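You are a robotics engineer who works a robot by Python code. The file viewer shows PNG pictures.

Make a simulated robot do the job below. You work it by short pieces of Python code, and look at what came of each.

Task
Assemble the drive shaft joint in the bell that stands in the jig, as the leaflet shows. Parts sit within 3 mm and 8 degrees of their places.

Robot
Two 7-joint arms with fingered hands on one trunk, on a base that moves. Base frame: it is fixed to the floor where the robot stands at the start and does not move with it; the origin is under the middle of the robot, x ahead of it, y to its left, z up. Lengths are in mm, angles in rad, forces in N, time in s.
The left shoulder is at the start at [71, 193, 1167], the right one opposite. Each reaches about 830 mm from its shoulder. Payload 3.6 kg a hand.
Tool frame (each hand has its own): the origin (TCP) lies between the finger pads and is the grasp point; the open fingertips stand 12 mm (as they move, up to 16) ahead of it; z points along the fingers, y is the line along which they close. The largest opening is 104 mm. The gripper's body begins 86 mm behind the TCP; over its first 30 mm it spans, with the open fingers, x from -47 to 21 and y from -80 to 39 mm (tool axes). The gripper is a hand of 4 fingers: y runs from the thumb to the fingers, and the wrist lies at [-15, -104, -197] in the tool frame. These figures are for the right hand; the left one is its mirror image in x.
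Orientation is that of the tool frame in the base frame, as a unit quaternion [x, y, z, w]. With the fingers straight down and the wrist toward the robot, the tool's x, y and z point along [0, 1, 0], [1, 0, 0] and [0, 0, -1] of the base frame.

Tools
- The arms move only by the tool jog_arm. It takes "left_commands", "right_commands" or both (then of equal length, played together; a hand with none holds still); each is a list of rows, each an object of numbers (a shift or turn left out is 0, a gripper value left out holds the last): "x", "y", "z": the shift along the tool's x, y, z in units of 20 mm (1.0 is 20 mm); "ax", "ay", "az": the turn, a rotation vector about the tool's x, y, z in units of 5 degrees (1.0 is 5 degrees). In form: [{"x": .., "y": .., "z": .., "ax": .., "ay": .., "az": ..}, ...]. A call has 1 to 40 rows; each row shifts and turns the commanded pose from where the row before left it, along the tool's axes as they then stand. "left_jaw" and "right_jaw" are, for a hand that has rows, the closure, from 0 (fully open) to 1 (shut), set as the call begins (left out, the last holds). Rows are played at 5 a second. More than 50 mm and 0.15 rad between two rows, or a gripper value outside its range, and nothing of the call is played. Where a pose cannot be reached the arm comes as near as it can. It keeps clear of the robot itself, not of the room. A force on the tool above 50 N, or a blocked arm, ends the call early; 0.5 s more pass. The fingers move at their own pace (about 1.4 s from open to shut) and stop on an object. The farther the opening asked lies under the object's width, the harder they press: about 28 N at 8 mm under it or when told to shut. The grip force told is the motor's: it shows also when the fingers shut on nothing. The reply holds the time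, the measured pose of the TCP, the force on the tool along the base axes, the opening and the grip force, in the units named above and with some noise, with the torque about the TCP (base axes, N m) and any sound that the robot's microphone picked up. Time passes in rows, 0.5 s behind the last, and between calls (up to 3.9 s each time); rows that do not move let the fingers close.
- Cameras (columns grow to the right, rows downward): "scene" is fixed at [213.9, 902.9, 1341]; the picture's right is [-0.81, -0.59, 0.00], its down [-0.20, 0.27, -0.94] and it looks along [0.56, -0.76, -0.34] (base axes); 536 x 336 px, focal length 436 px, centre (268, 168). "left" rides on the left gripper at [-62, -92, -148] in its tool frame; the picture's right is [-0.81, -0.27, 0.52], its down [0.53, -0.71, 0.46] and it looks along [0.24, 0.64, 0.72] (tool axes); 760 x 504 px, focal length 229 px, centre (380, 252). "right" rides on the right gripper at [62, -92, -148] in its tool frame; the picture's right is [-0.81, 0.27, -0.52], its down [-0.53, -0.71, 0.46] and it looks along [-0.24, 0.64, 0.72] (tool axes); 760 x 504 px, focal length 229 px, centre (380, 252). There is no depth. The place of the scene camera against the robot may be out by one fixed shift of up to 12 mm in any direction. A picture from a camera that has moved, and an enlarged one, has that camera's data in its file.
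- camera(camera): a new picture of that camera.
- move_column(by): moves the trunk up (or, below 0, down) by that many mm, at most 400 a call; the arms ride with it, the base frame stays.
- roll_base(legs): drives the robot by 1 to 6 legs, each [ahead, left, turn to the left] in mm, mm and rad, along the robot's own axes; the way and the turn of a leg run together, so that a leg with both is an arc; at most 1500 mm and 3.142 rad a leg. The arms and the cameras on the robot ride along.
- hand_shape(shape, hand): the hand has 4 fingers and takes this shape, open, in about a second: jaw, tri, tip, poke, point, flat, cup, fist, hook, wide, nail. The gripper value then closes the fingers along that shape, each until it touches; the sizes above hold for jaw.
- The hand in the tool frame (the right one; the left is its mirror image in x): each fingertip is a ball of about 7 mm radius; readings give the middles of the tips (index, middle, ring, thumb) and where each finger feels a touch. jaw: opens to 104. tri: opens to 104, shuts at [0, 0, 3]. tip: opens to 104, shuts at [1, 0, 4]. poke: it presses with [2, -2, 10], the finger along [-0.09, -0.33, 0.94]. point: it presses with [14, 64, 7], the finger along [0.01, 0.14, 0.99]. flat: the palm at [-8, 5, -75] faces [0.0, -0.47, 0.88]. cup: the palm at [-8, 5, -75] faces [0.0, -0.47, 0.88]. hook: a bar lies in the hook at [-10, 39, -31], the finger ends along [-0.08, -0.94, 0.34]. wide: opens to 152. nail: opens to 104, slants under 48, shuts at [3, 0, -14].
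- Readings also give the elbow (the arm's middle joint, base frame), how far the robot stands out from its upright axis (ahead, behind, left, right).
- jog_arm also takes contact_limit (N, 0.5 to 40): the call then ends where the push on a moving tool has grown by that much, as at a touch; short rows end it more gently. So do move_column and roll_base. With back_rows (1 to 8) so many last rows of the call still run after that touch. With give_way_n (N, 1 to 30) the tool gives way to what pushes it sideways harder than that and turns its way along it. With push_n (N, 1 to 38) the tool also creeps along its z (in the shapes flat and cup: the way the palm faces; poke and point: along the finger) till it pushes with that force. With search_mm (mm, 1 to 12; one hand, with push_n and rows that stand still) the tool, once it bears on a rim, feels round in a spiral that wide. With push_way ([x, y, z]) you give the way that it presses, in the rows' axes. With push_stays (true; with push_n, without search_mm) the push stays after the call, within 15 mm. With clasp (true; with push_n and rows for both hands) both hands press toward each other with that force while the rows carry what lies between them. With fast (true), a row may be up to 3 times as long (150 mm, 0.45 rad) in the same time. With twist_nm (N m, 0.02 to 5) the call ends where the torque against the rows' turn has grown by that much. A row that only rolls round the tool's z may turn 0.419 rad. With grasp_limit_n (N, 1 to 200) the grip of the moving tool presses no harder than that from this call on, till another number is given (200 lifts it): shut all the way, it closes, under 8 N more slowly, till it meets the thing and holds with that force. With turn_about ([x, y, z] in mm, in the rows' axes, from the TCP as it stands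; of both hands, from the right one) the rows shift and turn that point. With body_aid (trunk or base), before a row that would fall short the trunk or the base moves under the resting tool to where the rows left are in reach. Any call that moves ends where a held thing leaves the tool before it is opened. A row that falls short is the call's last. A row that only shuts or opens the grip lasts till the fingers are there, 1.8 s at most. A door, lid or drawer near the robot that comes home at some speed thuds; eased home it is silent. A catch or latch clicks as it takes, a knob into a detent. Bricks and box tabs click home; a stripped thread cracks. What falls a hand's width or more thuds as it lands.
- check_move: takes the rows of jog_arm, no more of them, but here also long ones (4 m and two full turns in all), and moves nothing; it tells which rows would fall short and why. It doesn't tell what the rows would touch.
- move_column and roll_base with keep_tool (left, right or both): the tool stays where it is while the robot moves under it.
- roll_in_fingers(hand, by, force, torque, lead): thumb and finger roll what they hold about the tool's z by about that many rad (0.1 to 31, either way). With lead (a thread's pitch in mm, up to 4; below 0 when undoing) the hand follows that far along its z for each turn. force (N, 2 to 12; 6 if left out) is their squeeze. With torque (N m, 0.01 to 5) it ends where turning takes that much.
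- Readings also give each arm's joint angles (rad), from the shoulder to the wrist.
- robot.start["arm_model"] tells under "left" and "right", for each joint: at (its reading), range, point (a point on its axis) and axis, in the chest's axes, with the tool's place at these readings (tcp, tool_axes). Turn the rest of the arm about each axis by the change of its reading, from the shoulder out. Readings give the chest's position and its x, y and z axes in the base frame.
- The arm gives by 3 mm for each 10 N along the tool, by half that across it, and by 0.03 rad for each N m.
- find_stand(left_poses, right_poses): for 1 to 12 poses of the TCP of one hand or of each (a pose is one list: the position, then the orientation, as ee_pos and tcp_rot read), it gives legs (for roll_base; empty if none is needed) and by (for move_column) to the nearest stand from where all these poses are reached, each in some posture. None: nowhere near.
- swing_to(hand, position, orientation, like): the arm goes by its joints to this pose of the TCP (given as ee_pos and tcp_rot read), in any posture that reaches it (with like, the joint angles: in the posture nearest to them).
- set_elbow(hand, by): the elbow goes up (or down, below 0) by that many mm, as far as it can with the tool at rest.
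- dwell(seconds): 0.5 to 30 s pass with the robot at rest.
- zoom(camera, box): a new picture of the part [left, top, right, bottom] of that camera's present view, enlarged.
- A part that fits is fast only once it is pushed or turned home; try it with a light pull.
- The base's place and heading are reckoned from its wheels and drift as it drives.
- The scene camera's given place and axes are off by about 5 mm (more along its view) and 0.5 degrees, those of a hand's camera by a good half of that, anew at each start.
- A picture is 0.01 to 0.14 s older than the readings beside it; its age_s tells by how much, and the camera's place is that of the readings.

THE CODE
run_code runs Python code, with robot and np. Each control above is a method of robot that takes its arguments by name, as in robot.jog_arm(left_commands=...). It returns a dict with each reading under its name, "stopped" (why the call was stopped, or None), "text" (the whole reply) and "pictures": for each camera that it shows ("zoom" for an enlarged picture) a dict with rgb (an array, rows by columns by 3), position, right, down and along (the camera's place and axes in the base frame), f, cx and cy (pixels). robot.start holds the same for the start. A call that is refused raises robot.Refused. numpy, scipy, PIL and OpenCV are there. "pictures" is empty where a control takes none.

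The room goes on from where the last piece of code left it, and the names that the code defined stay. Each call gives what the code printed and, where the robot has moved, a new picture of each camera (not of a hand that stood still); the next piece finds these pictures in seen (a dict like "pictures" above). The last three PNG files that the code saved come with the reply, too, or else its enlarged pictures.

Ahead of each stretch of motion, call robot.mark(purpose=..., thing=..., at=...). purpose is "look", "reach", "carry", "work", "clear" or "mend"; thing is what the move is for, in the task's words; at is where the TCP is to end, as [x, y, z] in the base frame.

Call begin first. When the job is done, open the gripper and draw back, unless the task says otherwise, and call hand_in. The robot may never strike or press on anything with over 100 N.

Request:
begin()

```text
The code runs in /workdir/runs/start0.
time_s: 0.0
left_ee_pos: [421.2, 281.1, 1209.4]
left_tcp_rot: [0.707, 0.707, 0.0, 0.0]
left_ft_force: [0.7, 0.2, 0.6]
left_torque: [0.04, 0.0, 0.02]
left_finger_gap: 103.8
left_grasp_force: 0.0
left_shape: jaw
left_fingertips: [[-5.9, 58.1, 3.3], [10.9, 59.0, 4.0], [28.3, 60.4, -0.1], [0.2, -59.8, 1.6]]
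left_joint angles: [0.44, 2.011, 0.67, 2.061, 1.831, -1.349, 0.744]
left_elbow: [103.8, 467.6, 1316.3]
right_ee_pos: [418.0, -41.8, 1245.4]
right_tcp_rot: [0.707, 0.707, 0.001, 0.001]
right_ft_force: [-0.2, -0.1, -1.6]
right_torque: [0.0, 0.01, 0.02]
right_finger_gap: 103.5
right_grasp_force: 0.1
right_shape: jaw
right_fingertips: [[5.9, 58.0, 3.8], [-11.3, 59.5, 3.7], [-27.8, 58.9, 0.4], [0.6, -58.7, 2.1]]
right_joint angles: [2.499, 0.463, -1.075, 1.922, -1.618, 2.011, -1.74]
right_elbow: [328.4, -306.9, 1300.7]
trunk travel left (down, up): [-400.0, 136.0]
robot x, y, heading: [3.3, -3.3, -0.004]
stands out: [497.0, 260.0, 544.0, 379.0]
chest position: [52.4, 0.2, 1175.7]
chest axes: [[0.8808, 0.0, -0.4734], [0.0, 1.0, 0.0], [0.4734, 0.0, 0.8808]]
at 0 s; pictures: scene, right, left
```

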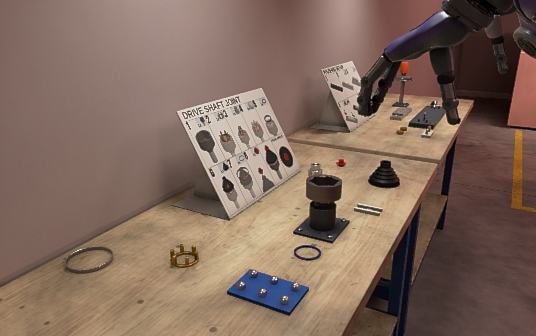

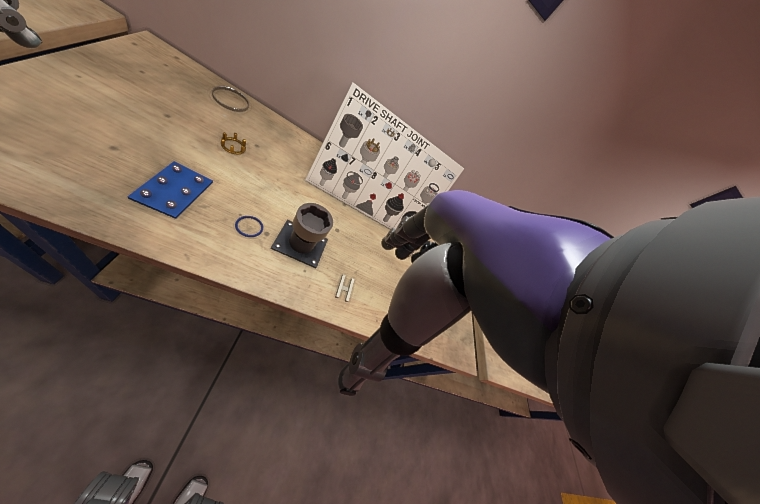

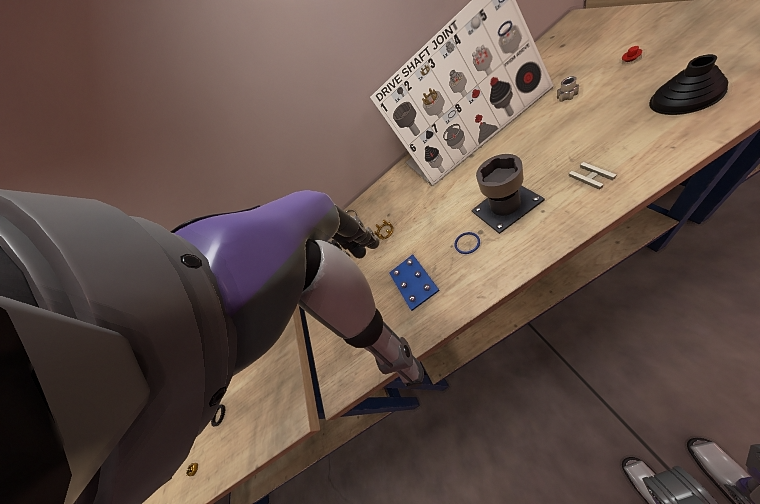

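```python
from PIL import Image
import json
print(robot.start.keys())
for k,v in robot.start['pictures'].items():
    print(k,{a:(b if a!='rgb' else b.shape) for a,b in v.items()})
def save(p,name,s=1):
    im=Image.fromarray(np.asarray(p['rgb'] if isinstance(p,dict) else p).astype(np.uint8))
    if s!=1: im=im.resize((int(im.width*s),int(im.height*s)),Image.LANCZOS)
    im.save(name)
z=robot.zoom(camera='scene',box=[170,80,310,220]); print(z['text']); p=z['pictures']['zoom']; print(p['rgb'].shape); save(p,'a.png',2)
z=robot.zoom(camera='left',box=[365,0,565,190]); p=z['pictures']['zoom']; print(p['rgb'].shape);save(p,'b.png',2)
z=robot.zoom(camera='right',box=[300,75,470,235]); p=z['pictures']['zoom']; print(p['rgb'].shape);save(p,'c.png',2)
```

```text
dict_keys(['stopped', 'text', 'time_s', 'left_ee_pos', 'left_tcp_rot', 'left_ft_force', 'left_torque', 'left_finger_gap', 'left_grasp_force', 'left_shape', 'left_fingertips', 'left_joint angles', 'left_elbow', 'right_ee_pos', 'right_tcp_rot', 'right_ft_force', 'right_torque', 'right_finger_gap', 'right_grasp_force', 'right_shape', 'right_fingertips', 'right_joint angles', 'right_elbow', 'trunk travel left (down, up)', 'robot x, y, heading', 'stands out', 'chest position', 'chest axes', 'pictures', 'arm_model'])
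scene {'position': array([ 213.9,  902.9, 1341. ]), 'right': array([-0.8058, -0.5922,  0.    ]), 'down': array([-0.1989,  0.2707, -0.9419]), 'along': array([ 0.5578, -0.759 , -0.3359]), 'f': 436.5, 'cx': 268.0, 'cy': 168.0, 'age_s': 0.039, 'rgb': (336, 536, 3)}
right {'position': array([ 324.9,   19.7, 1392.8]), 'right': array([ 0.2741, -0.8108,  0.517 ]), 'down': array([-0.713 , -0.5322, -0.4566]), 'along': array([ 0.6453, -0.2434, -0.724 ]), 'f': 228.8, 'cx': 380.0, 'cy': 252.0, 'age_s': 0.027, 'rgb': (504, 760, 3)}
left {'position': array([ 330.2,  219.9, 1357.5]), 'right': array([-0.2737, -0.8103, -0.5182]), 'down': array([-0.7131,  0.5325, -0.4561]), 'along': array([ 0.6455,  0.2447, -0.7234]), 'f': 228.8, 'cx': 380.0, 'cy': 252.0, 'age_s': 0.029, 'rgb': (504, 760, 3)}
2.40 times; it has an f, cx and cy of its own
(336, 536, 3)
(504, 760, 3)
(504, 760, 3)
at 0 s; pictures: a.png, b.png, c.png
```

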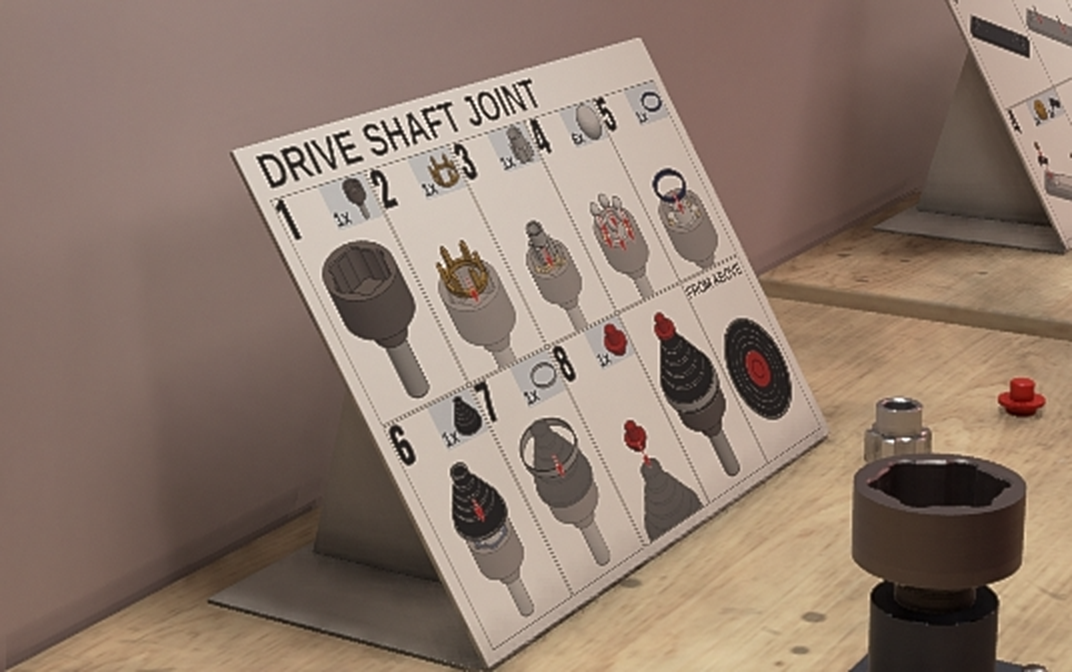

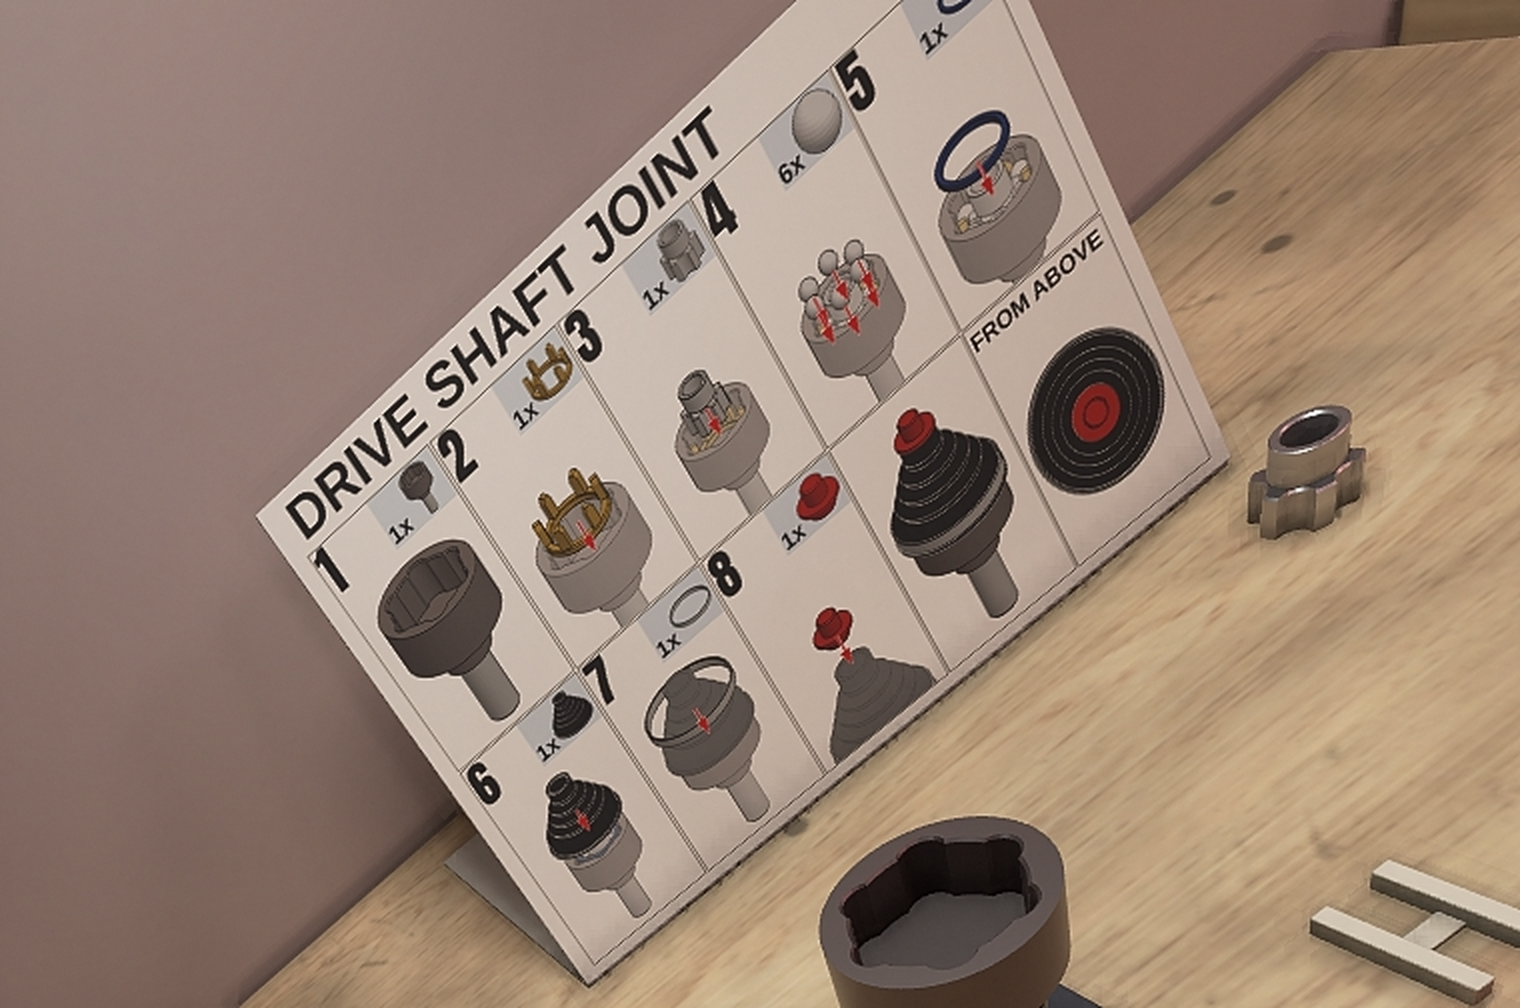

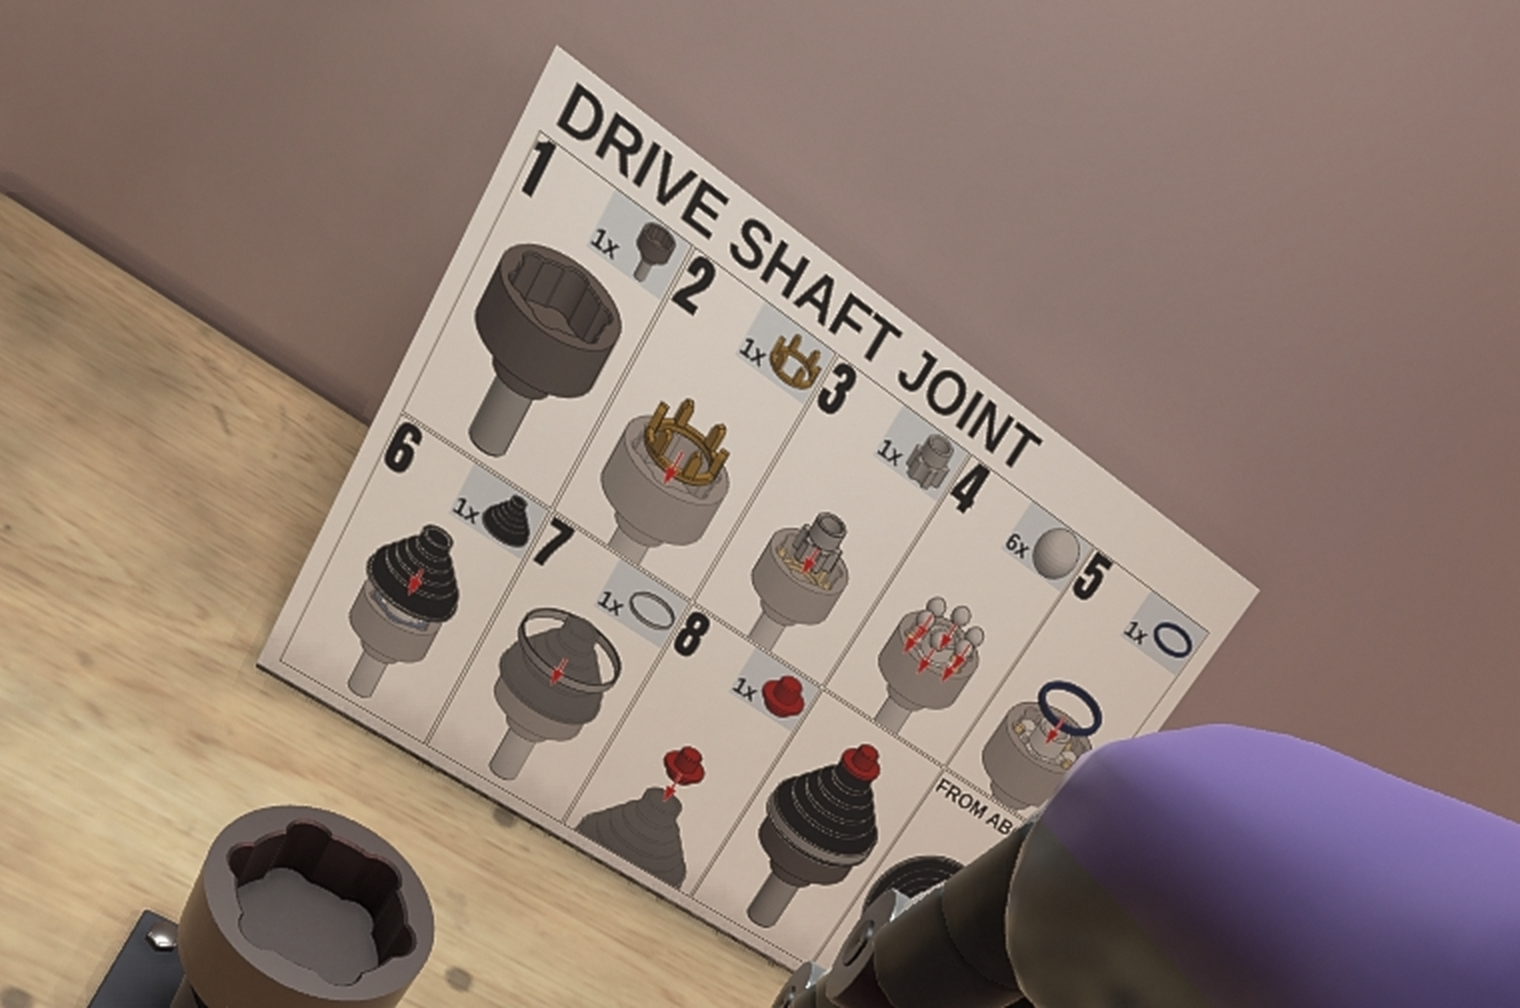

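```python
def zm(cam,box,name=None,s=1.5):
    z=robot.zoom(camera=cam,box=list(box)); p=z['pictures']['zoom']
    if name: save(p,name,s)
    return p
def zc(cam,u,v,name=None,k=6,s=1.5):
    W,H=(536,336) if cam=='scene' else (760,504)
    w,h=W/k,H/k
    l=min(max(u-w/2,0),W-w); t=min(max(v-h/2,0),H-h)
    return zm(cam,[l,t,l+w,t+h],name,s)
p=zc('left',440,90,'a.png',6,2)
p=zc('left',495,50,'b.png',6,2)
p=zc('right',385,160,'c.png',6,2)
```

```text
at 0 s; pictures: a.png, b.png, c.png
```

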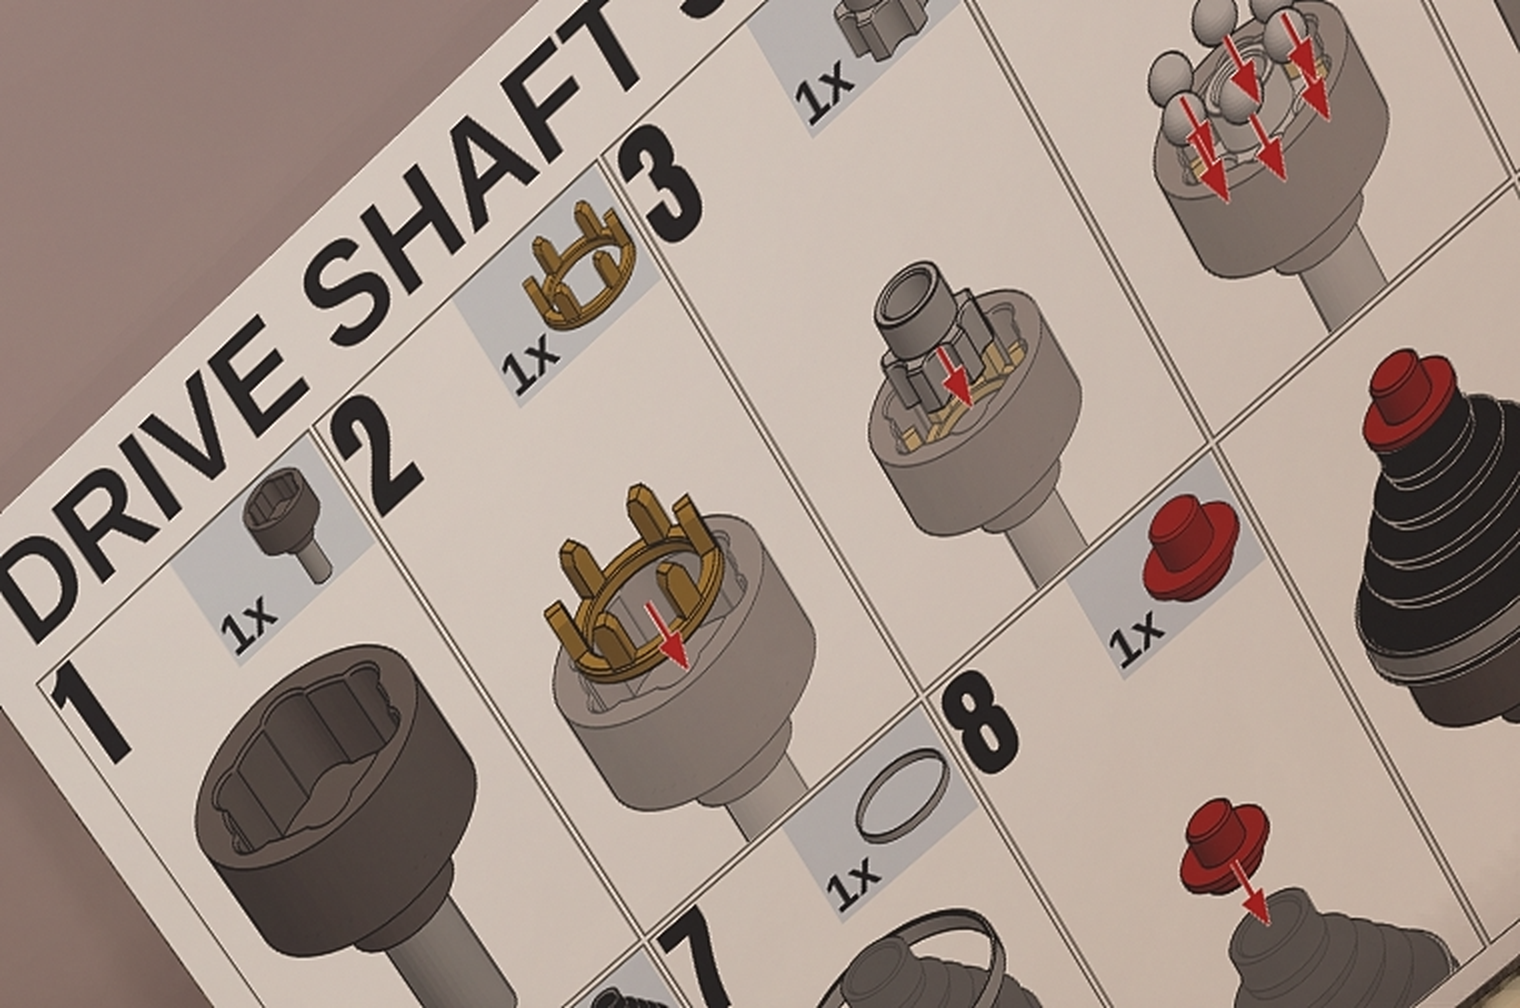

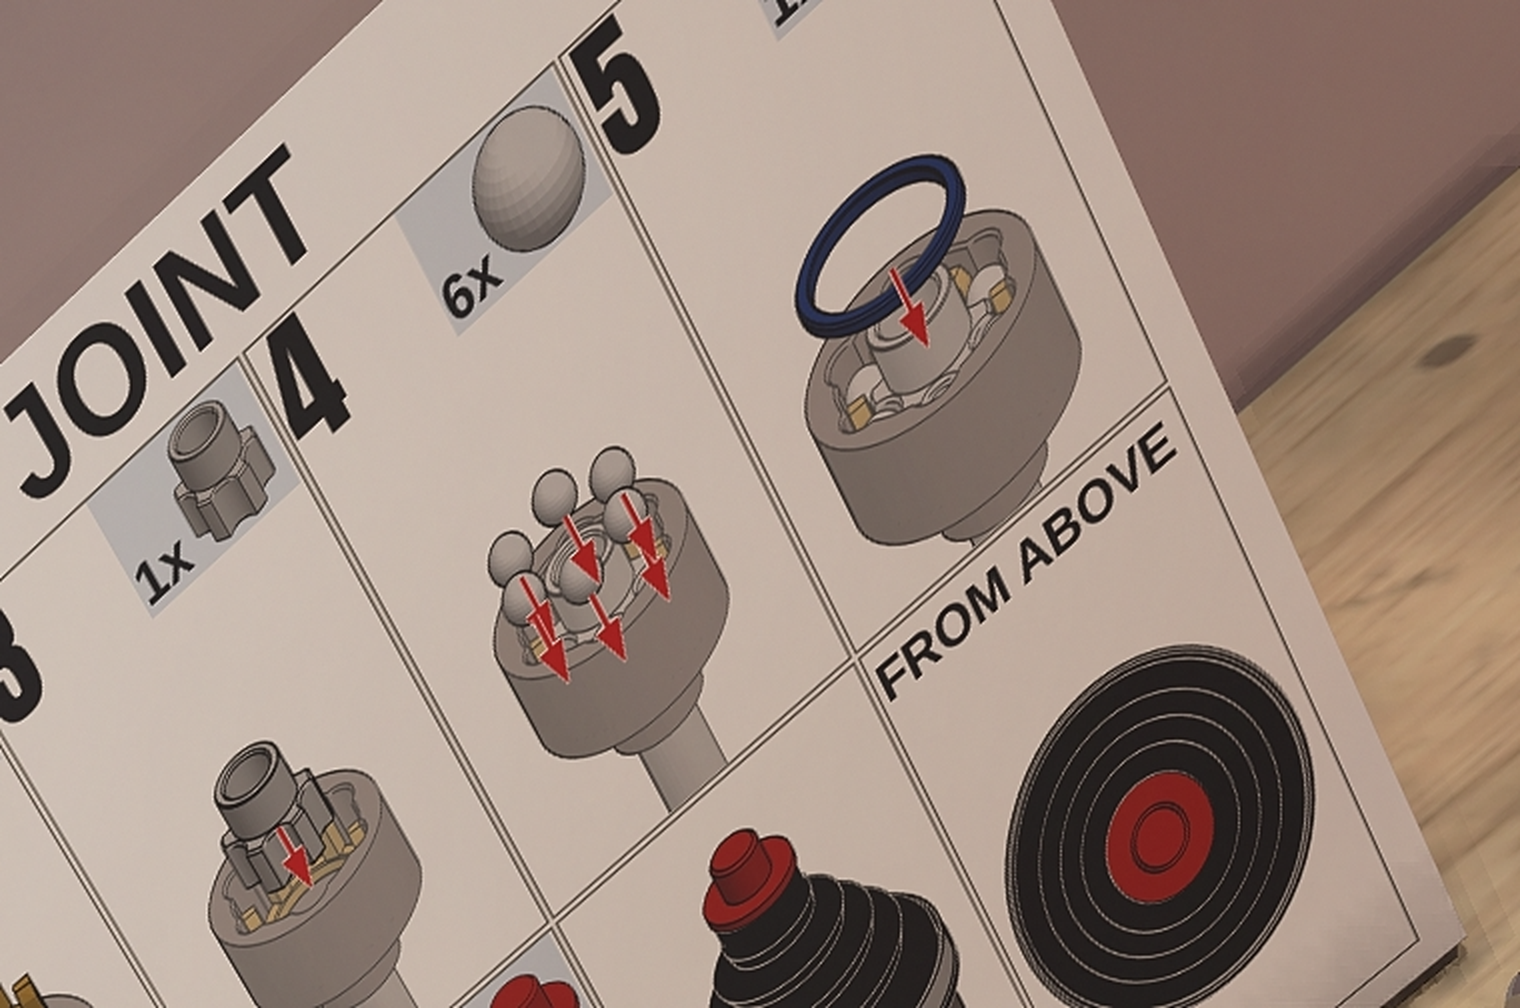

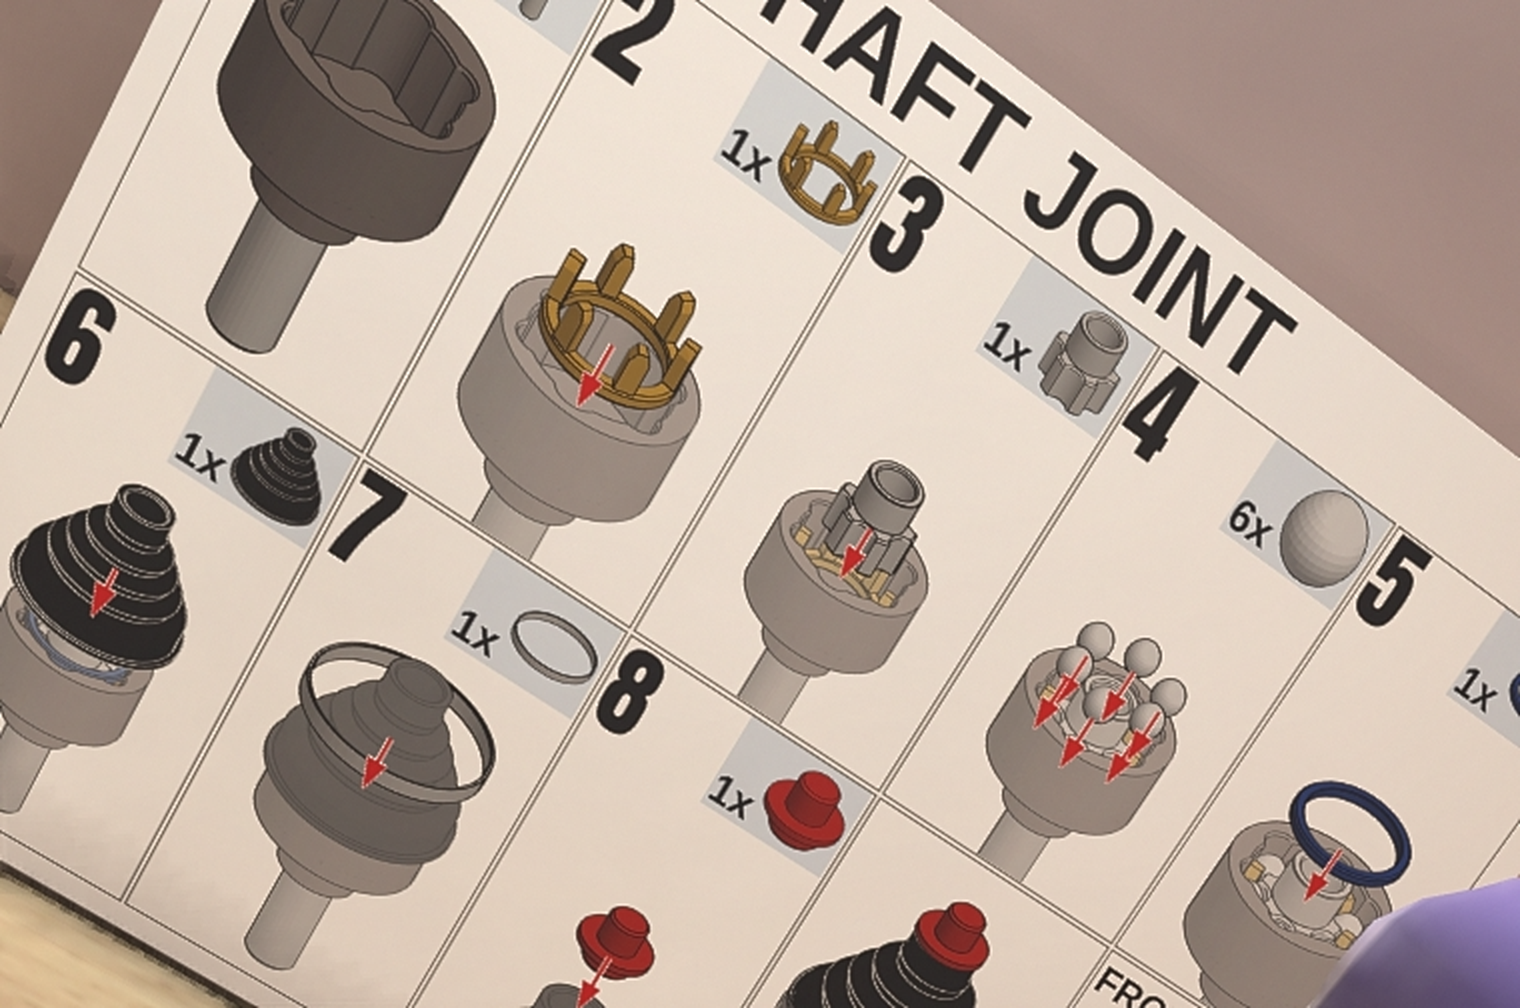

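```python
p=zc('right',312,228,'a.png',6,2)
p=zc('left',505,190,'b.png',6,2)
p=zc('scene',322,205,'c.png',4.2,2.5)
```

```text
at 0 s; pictures: a.png, b.png, c.png
```

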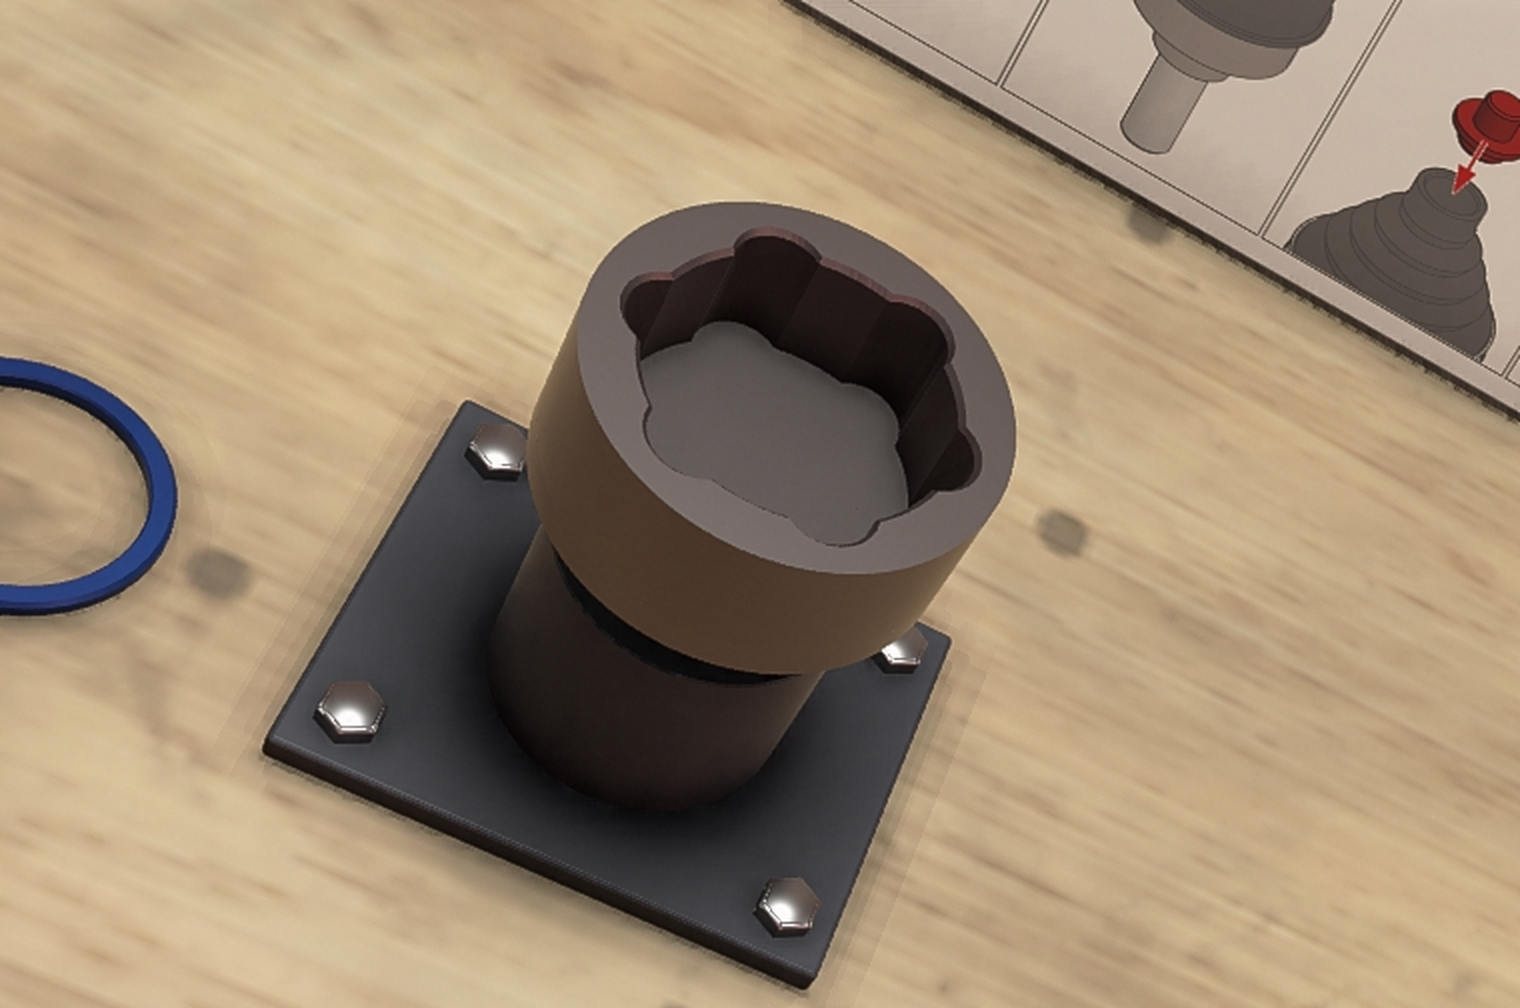

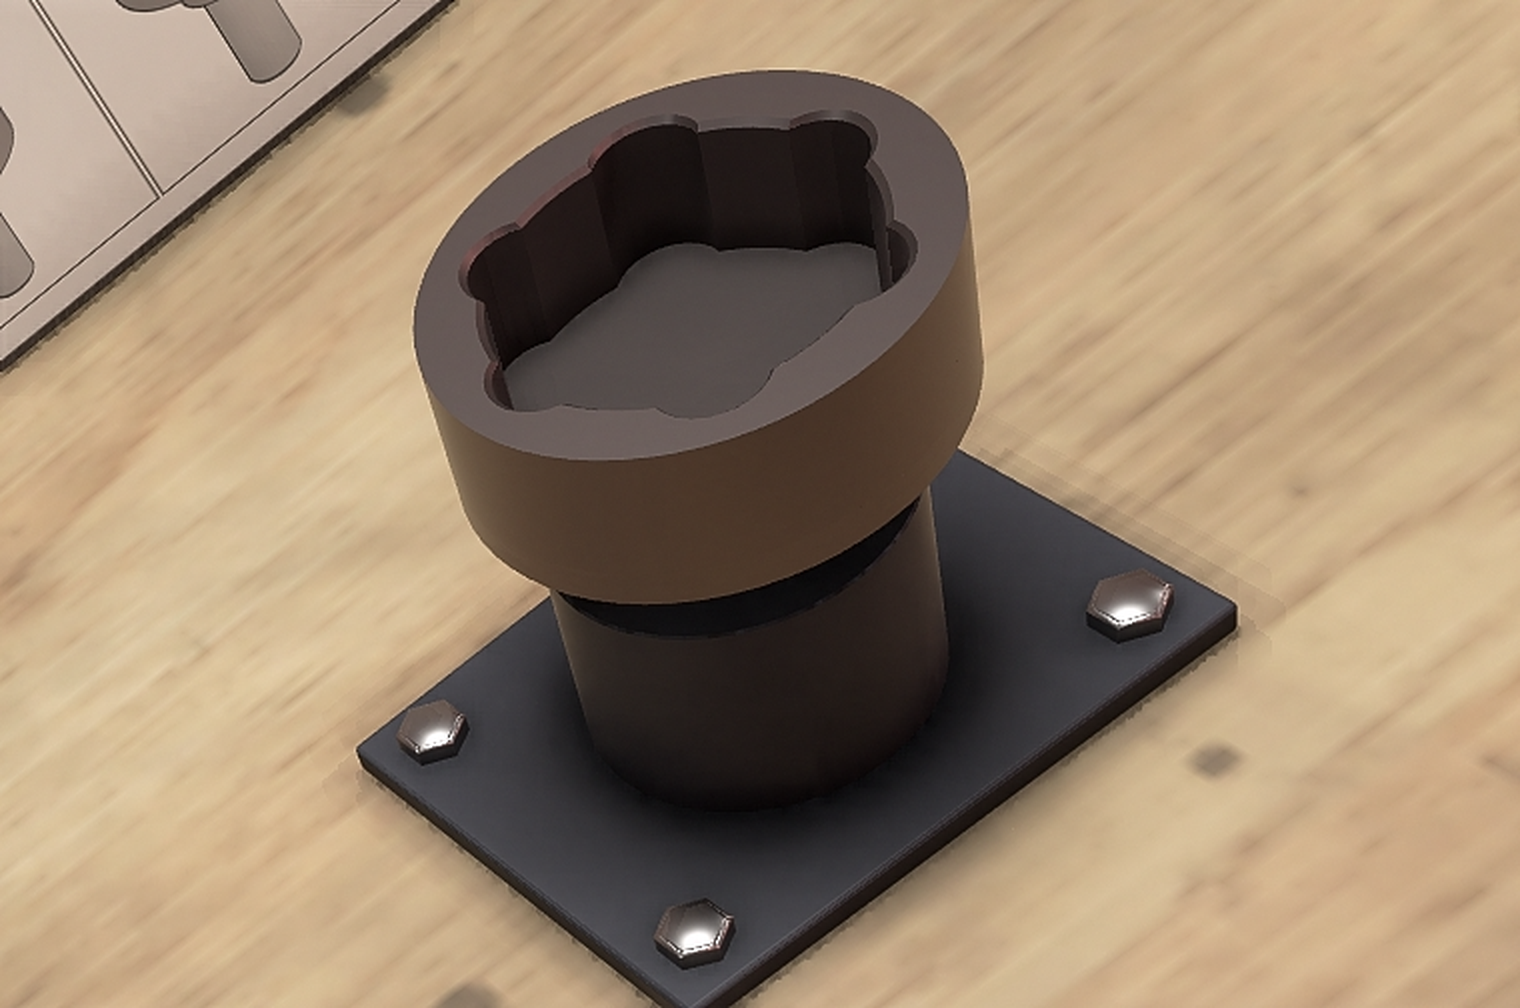

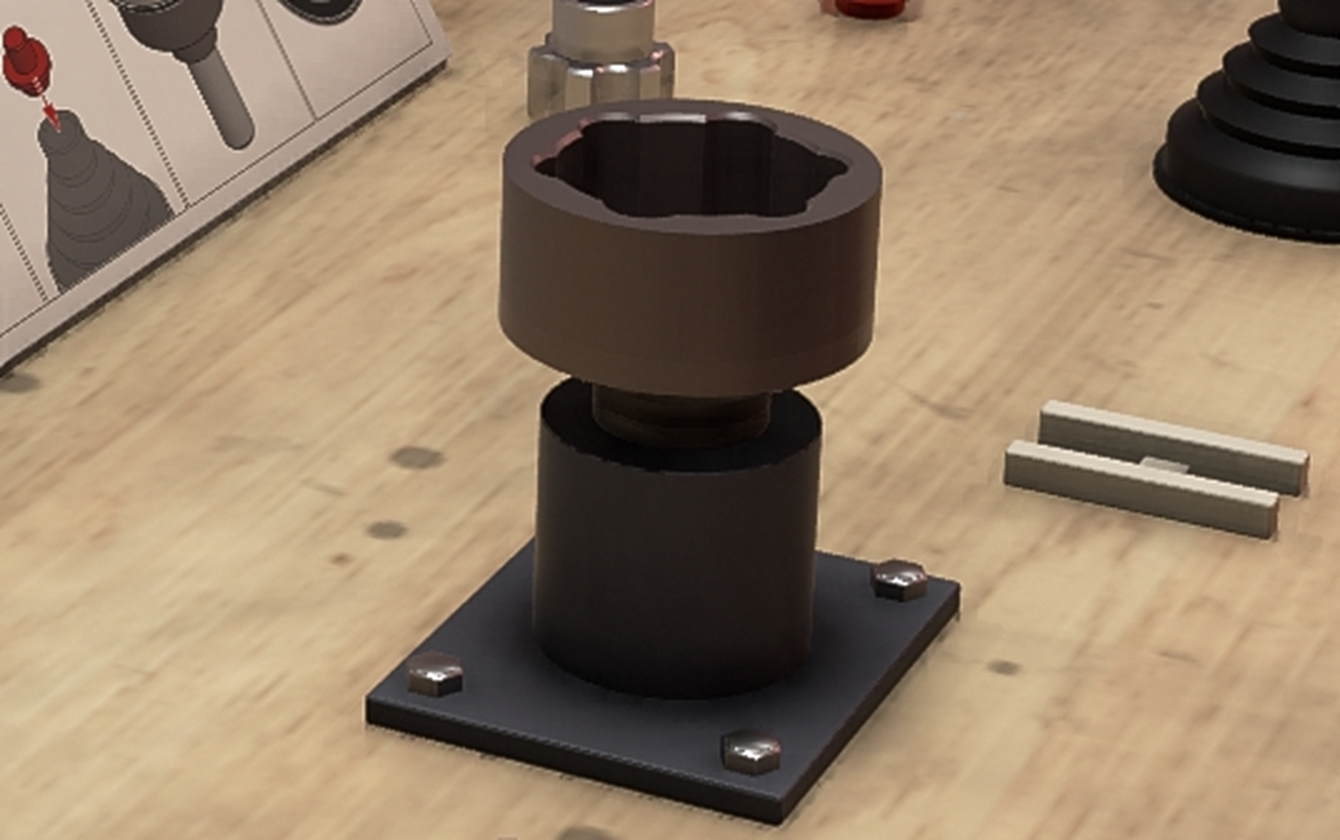

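```python
p=zc('right',232,122,'a.png',6,2)
p=zc('scene',185,258,'b.png',6,2.5)
p=zc('scene',268,288,'c.png',5,2.5)
```

```text
at 0 s; pictures: a.png, b.png, c.png
```

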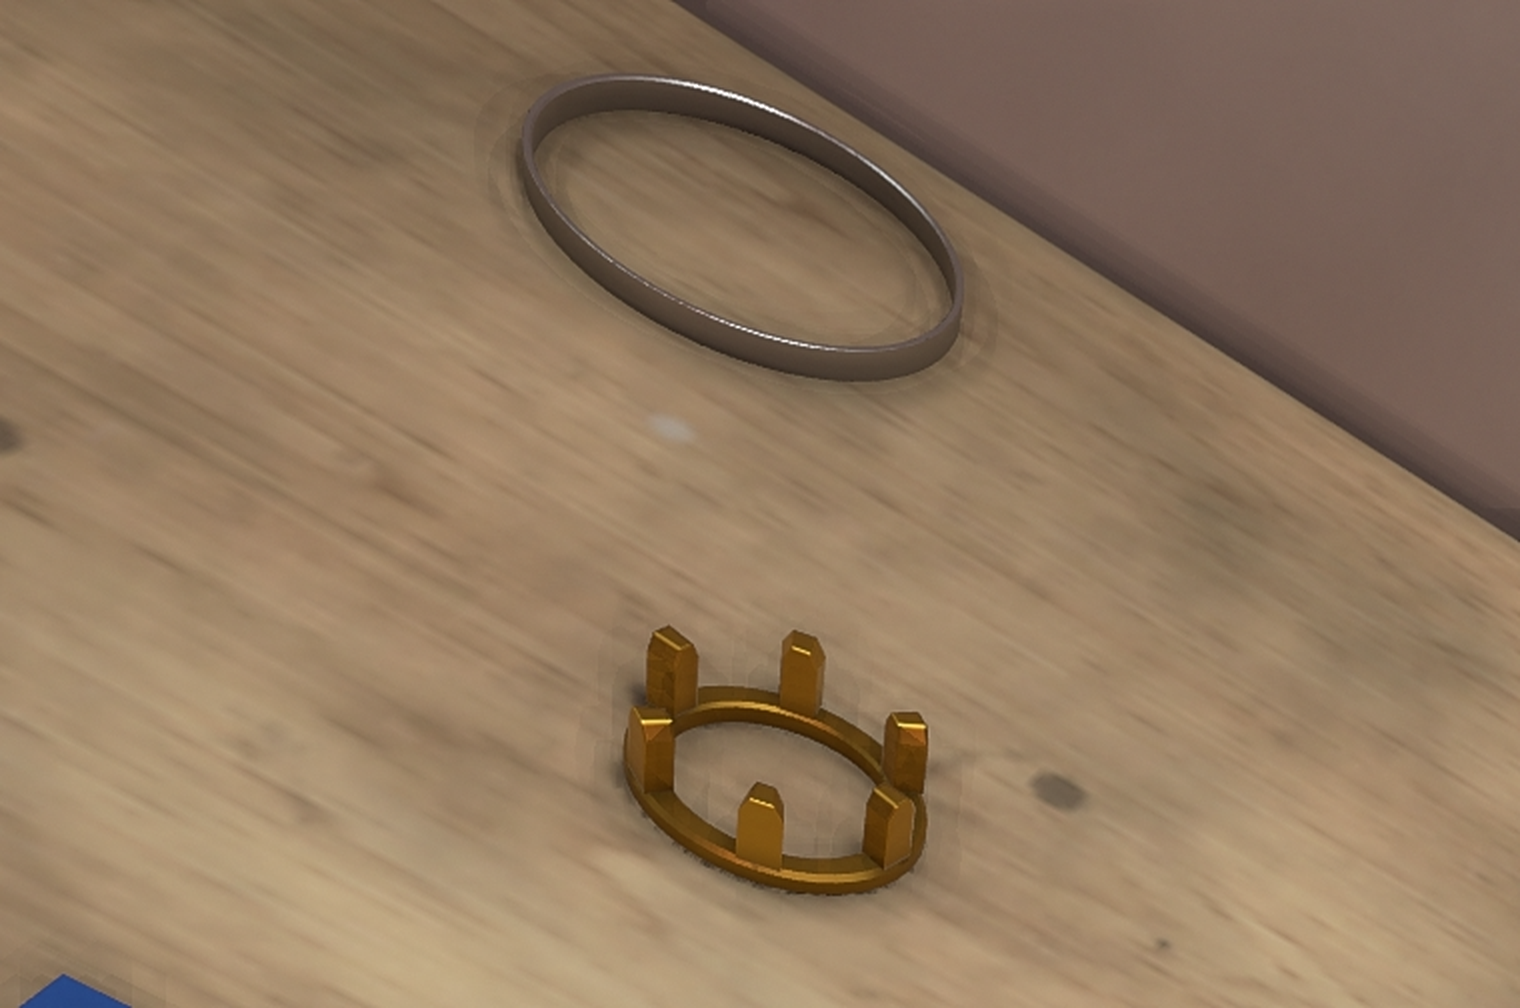

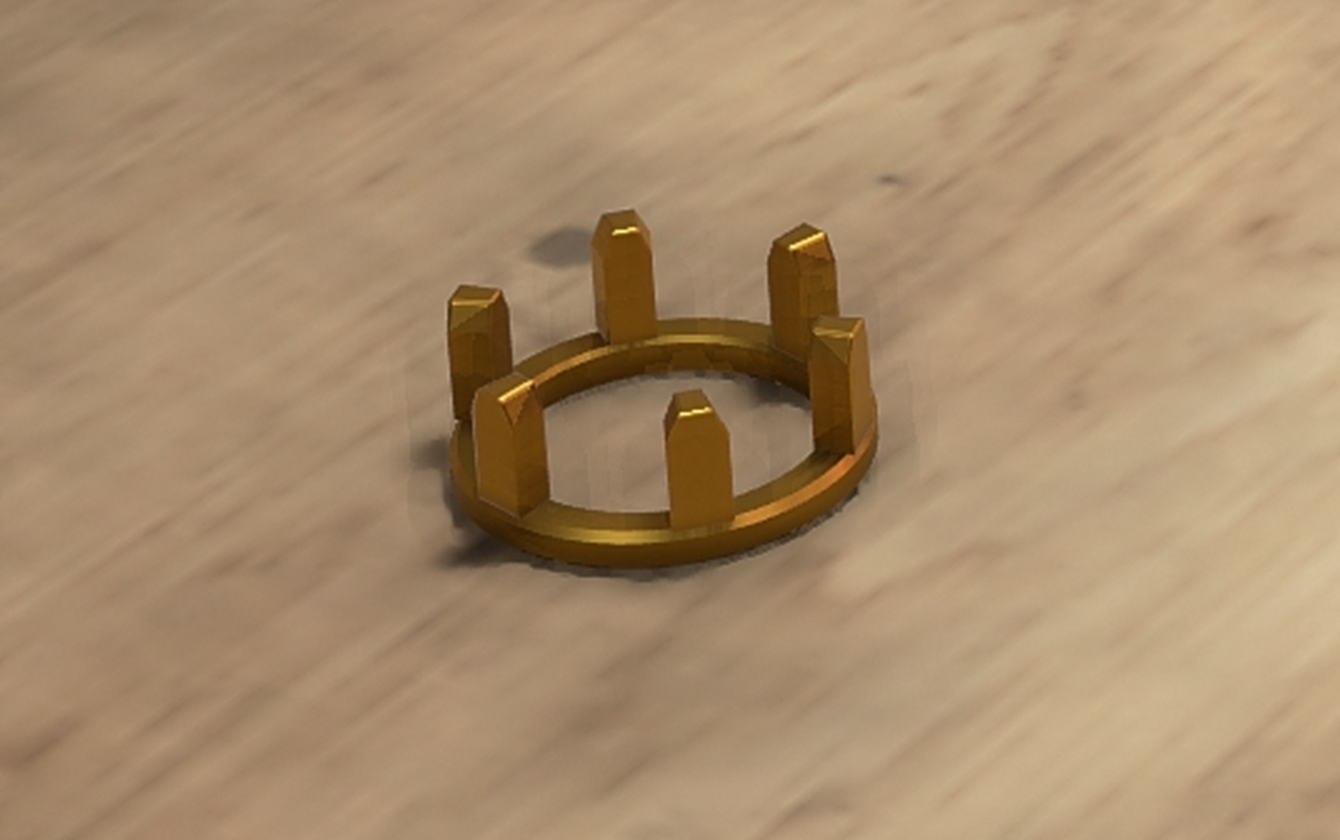

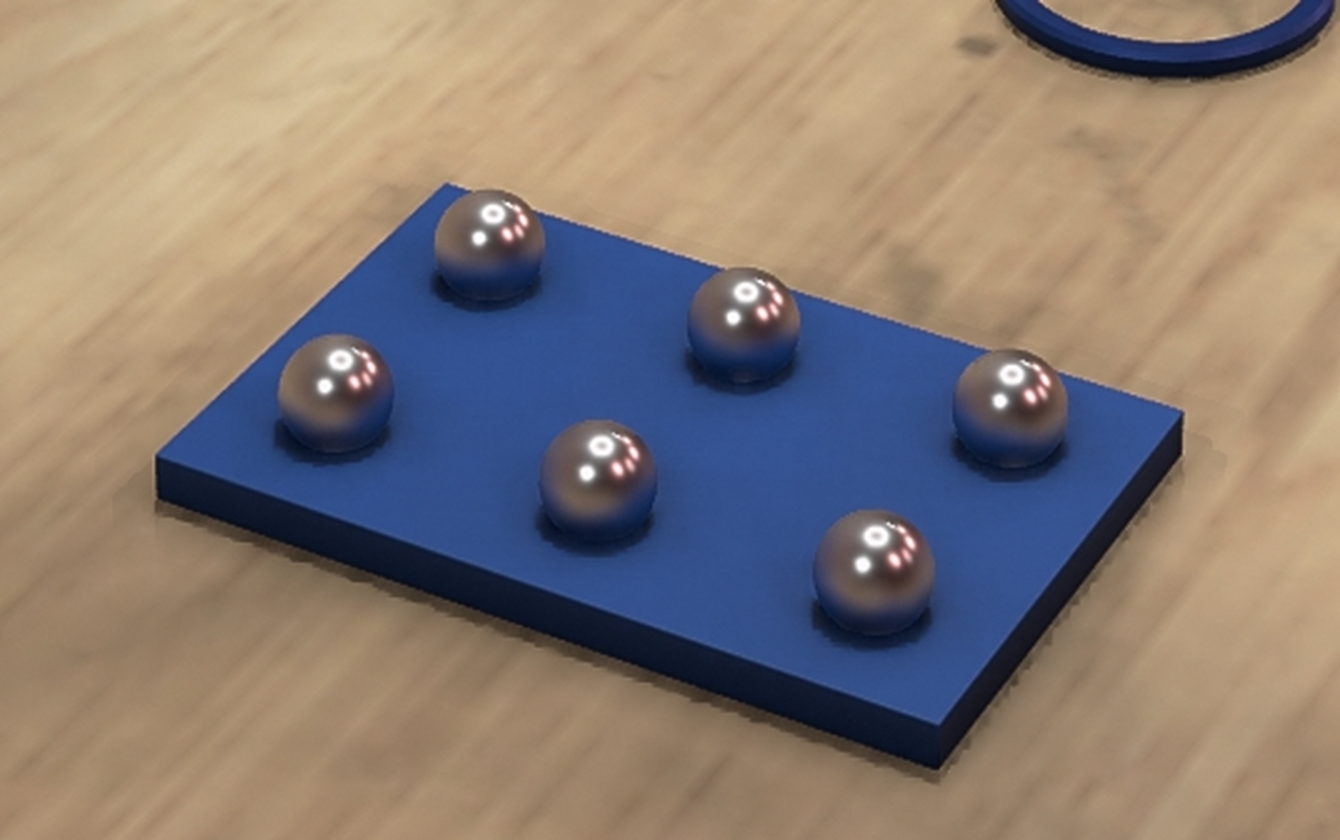

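```python
p=zc('left',670,75,'a.png',5,2)
p=zc('scene',360,178,'b.png',5,2.5)
p=zc('left',585,135,'c.png',4,2)
```

```text
at 0 s; pictures: a.png, b.png, c.png
```

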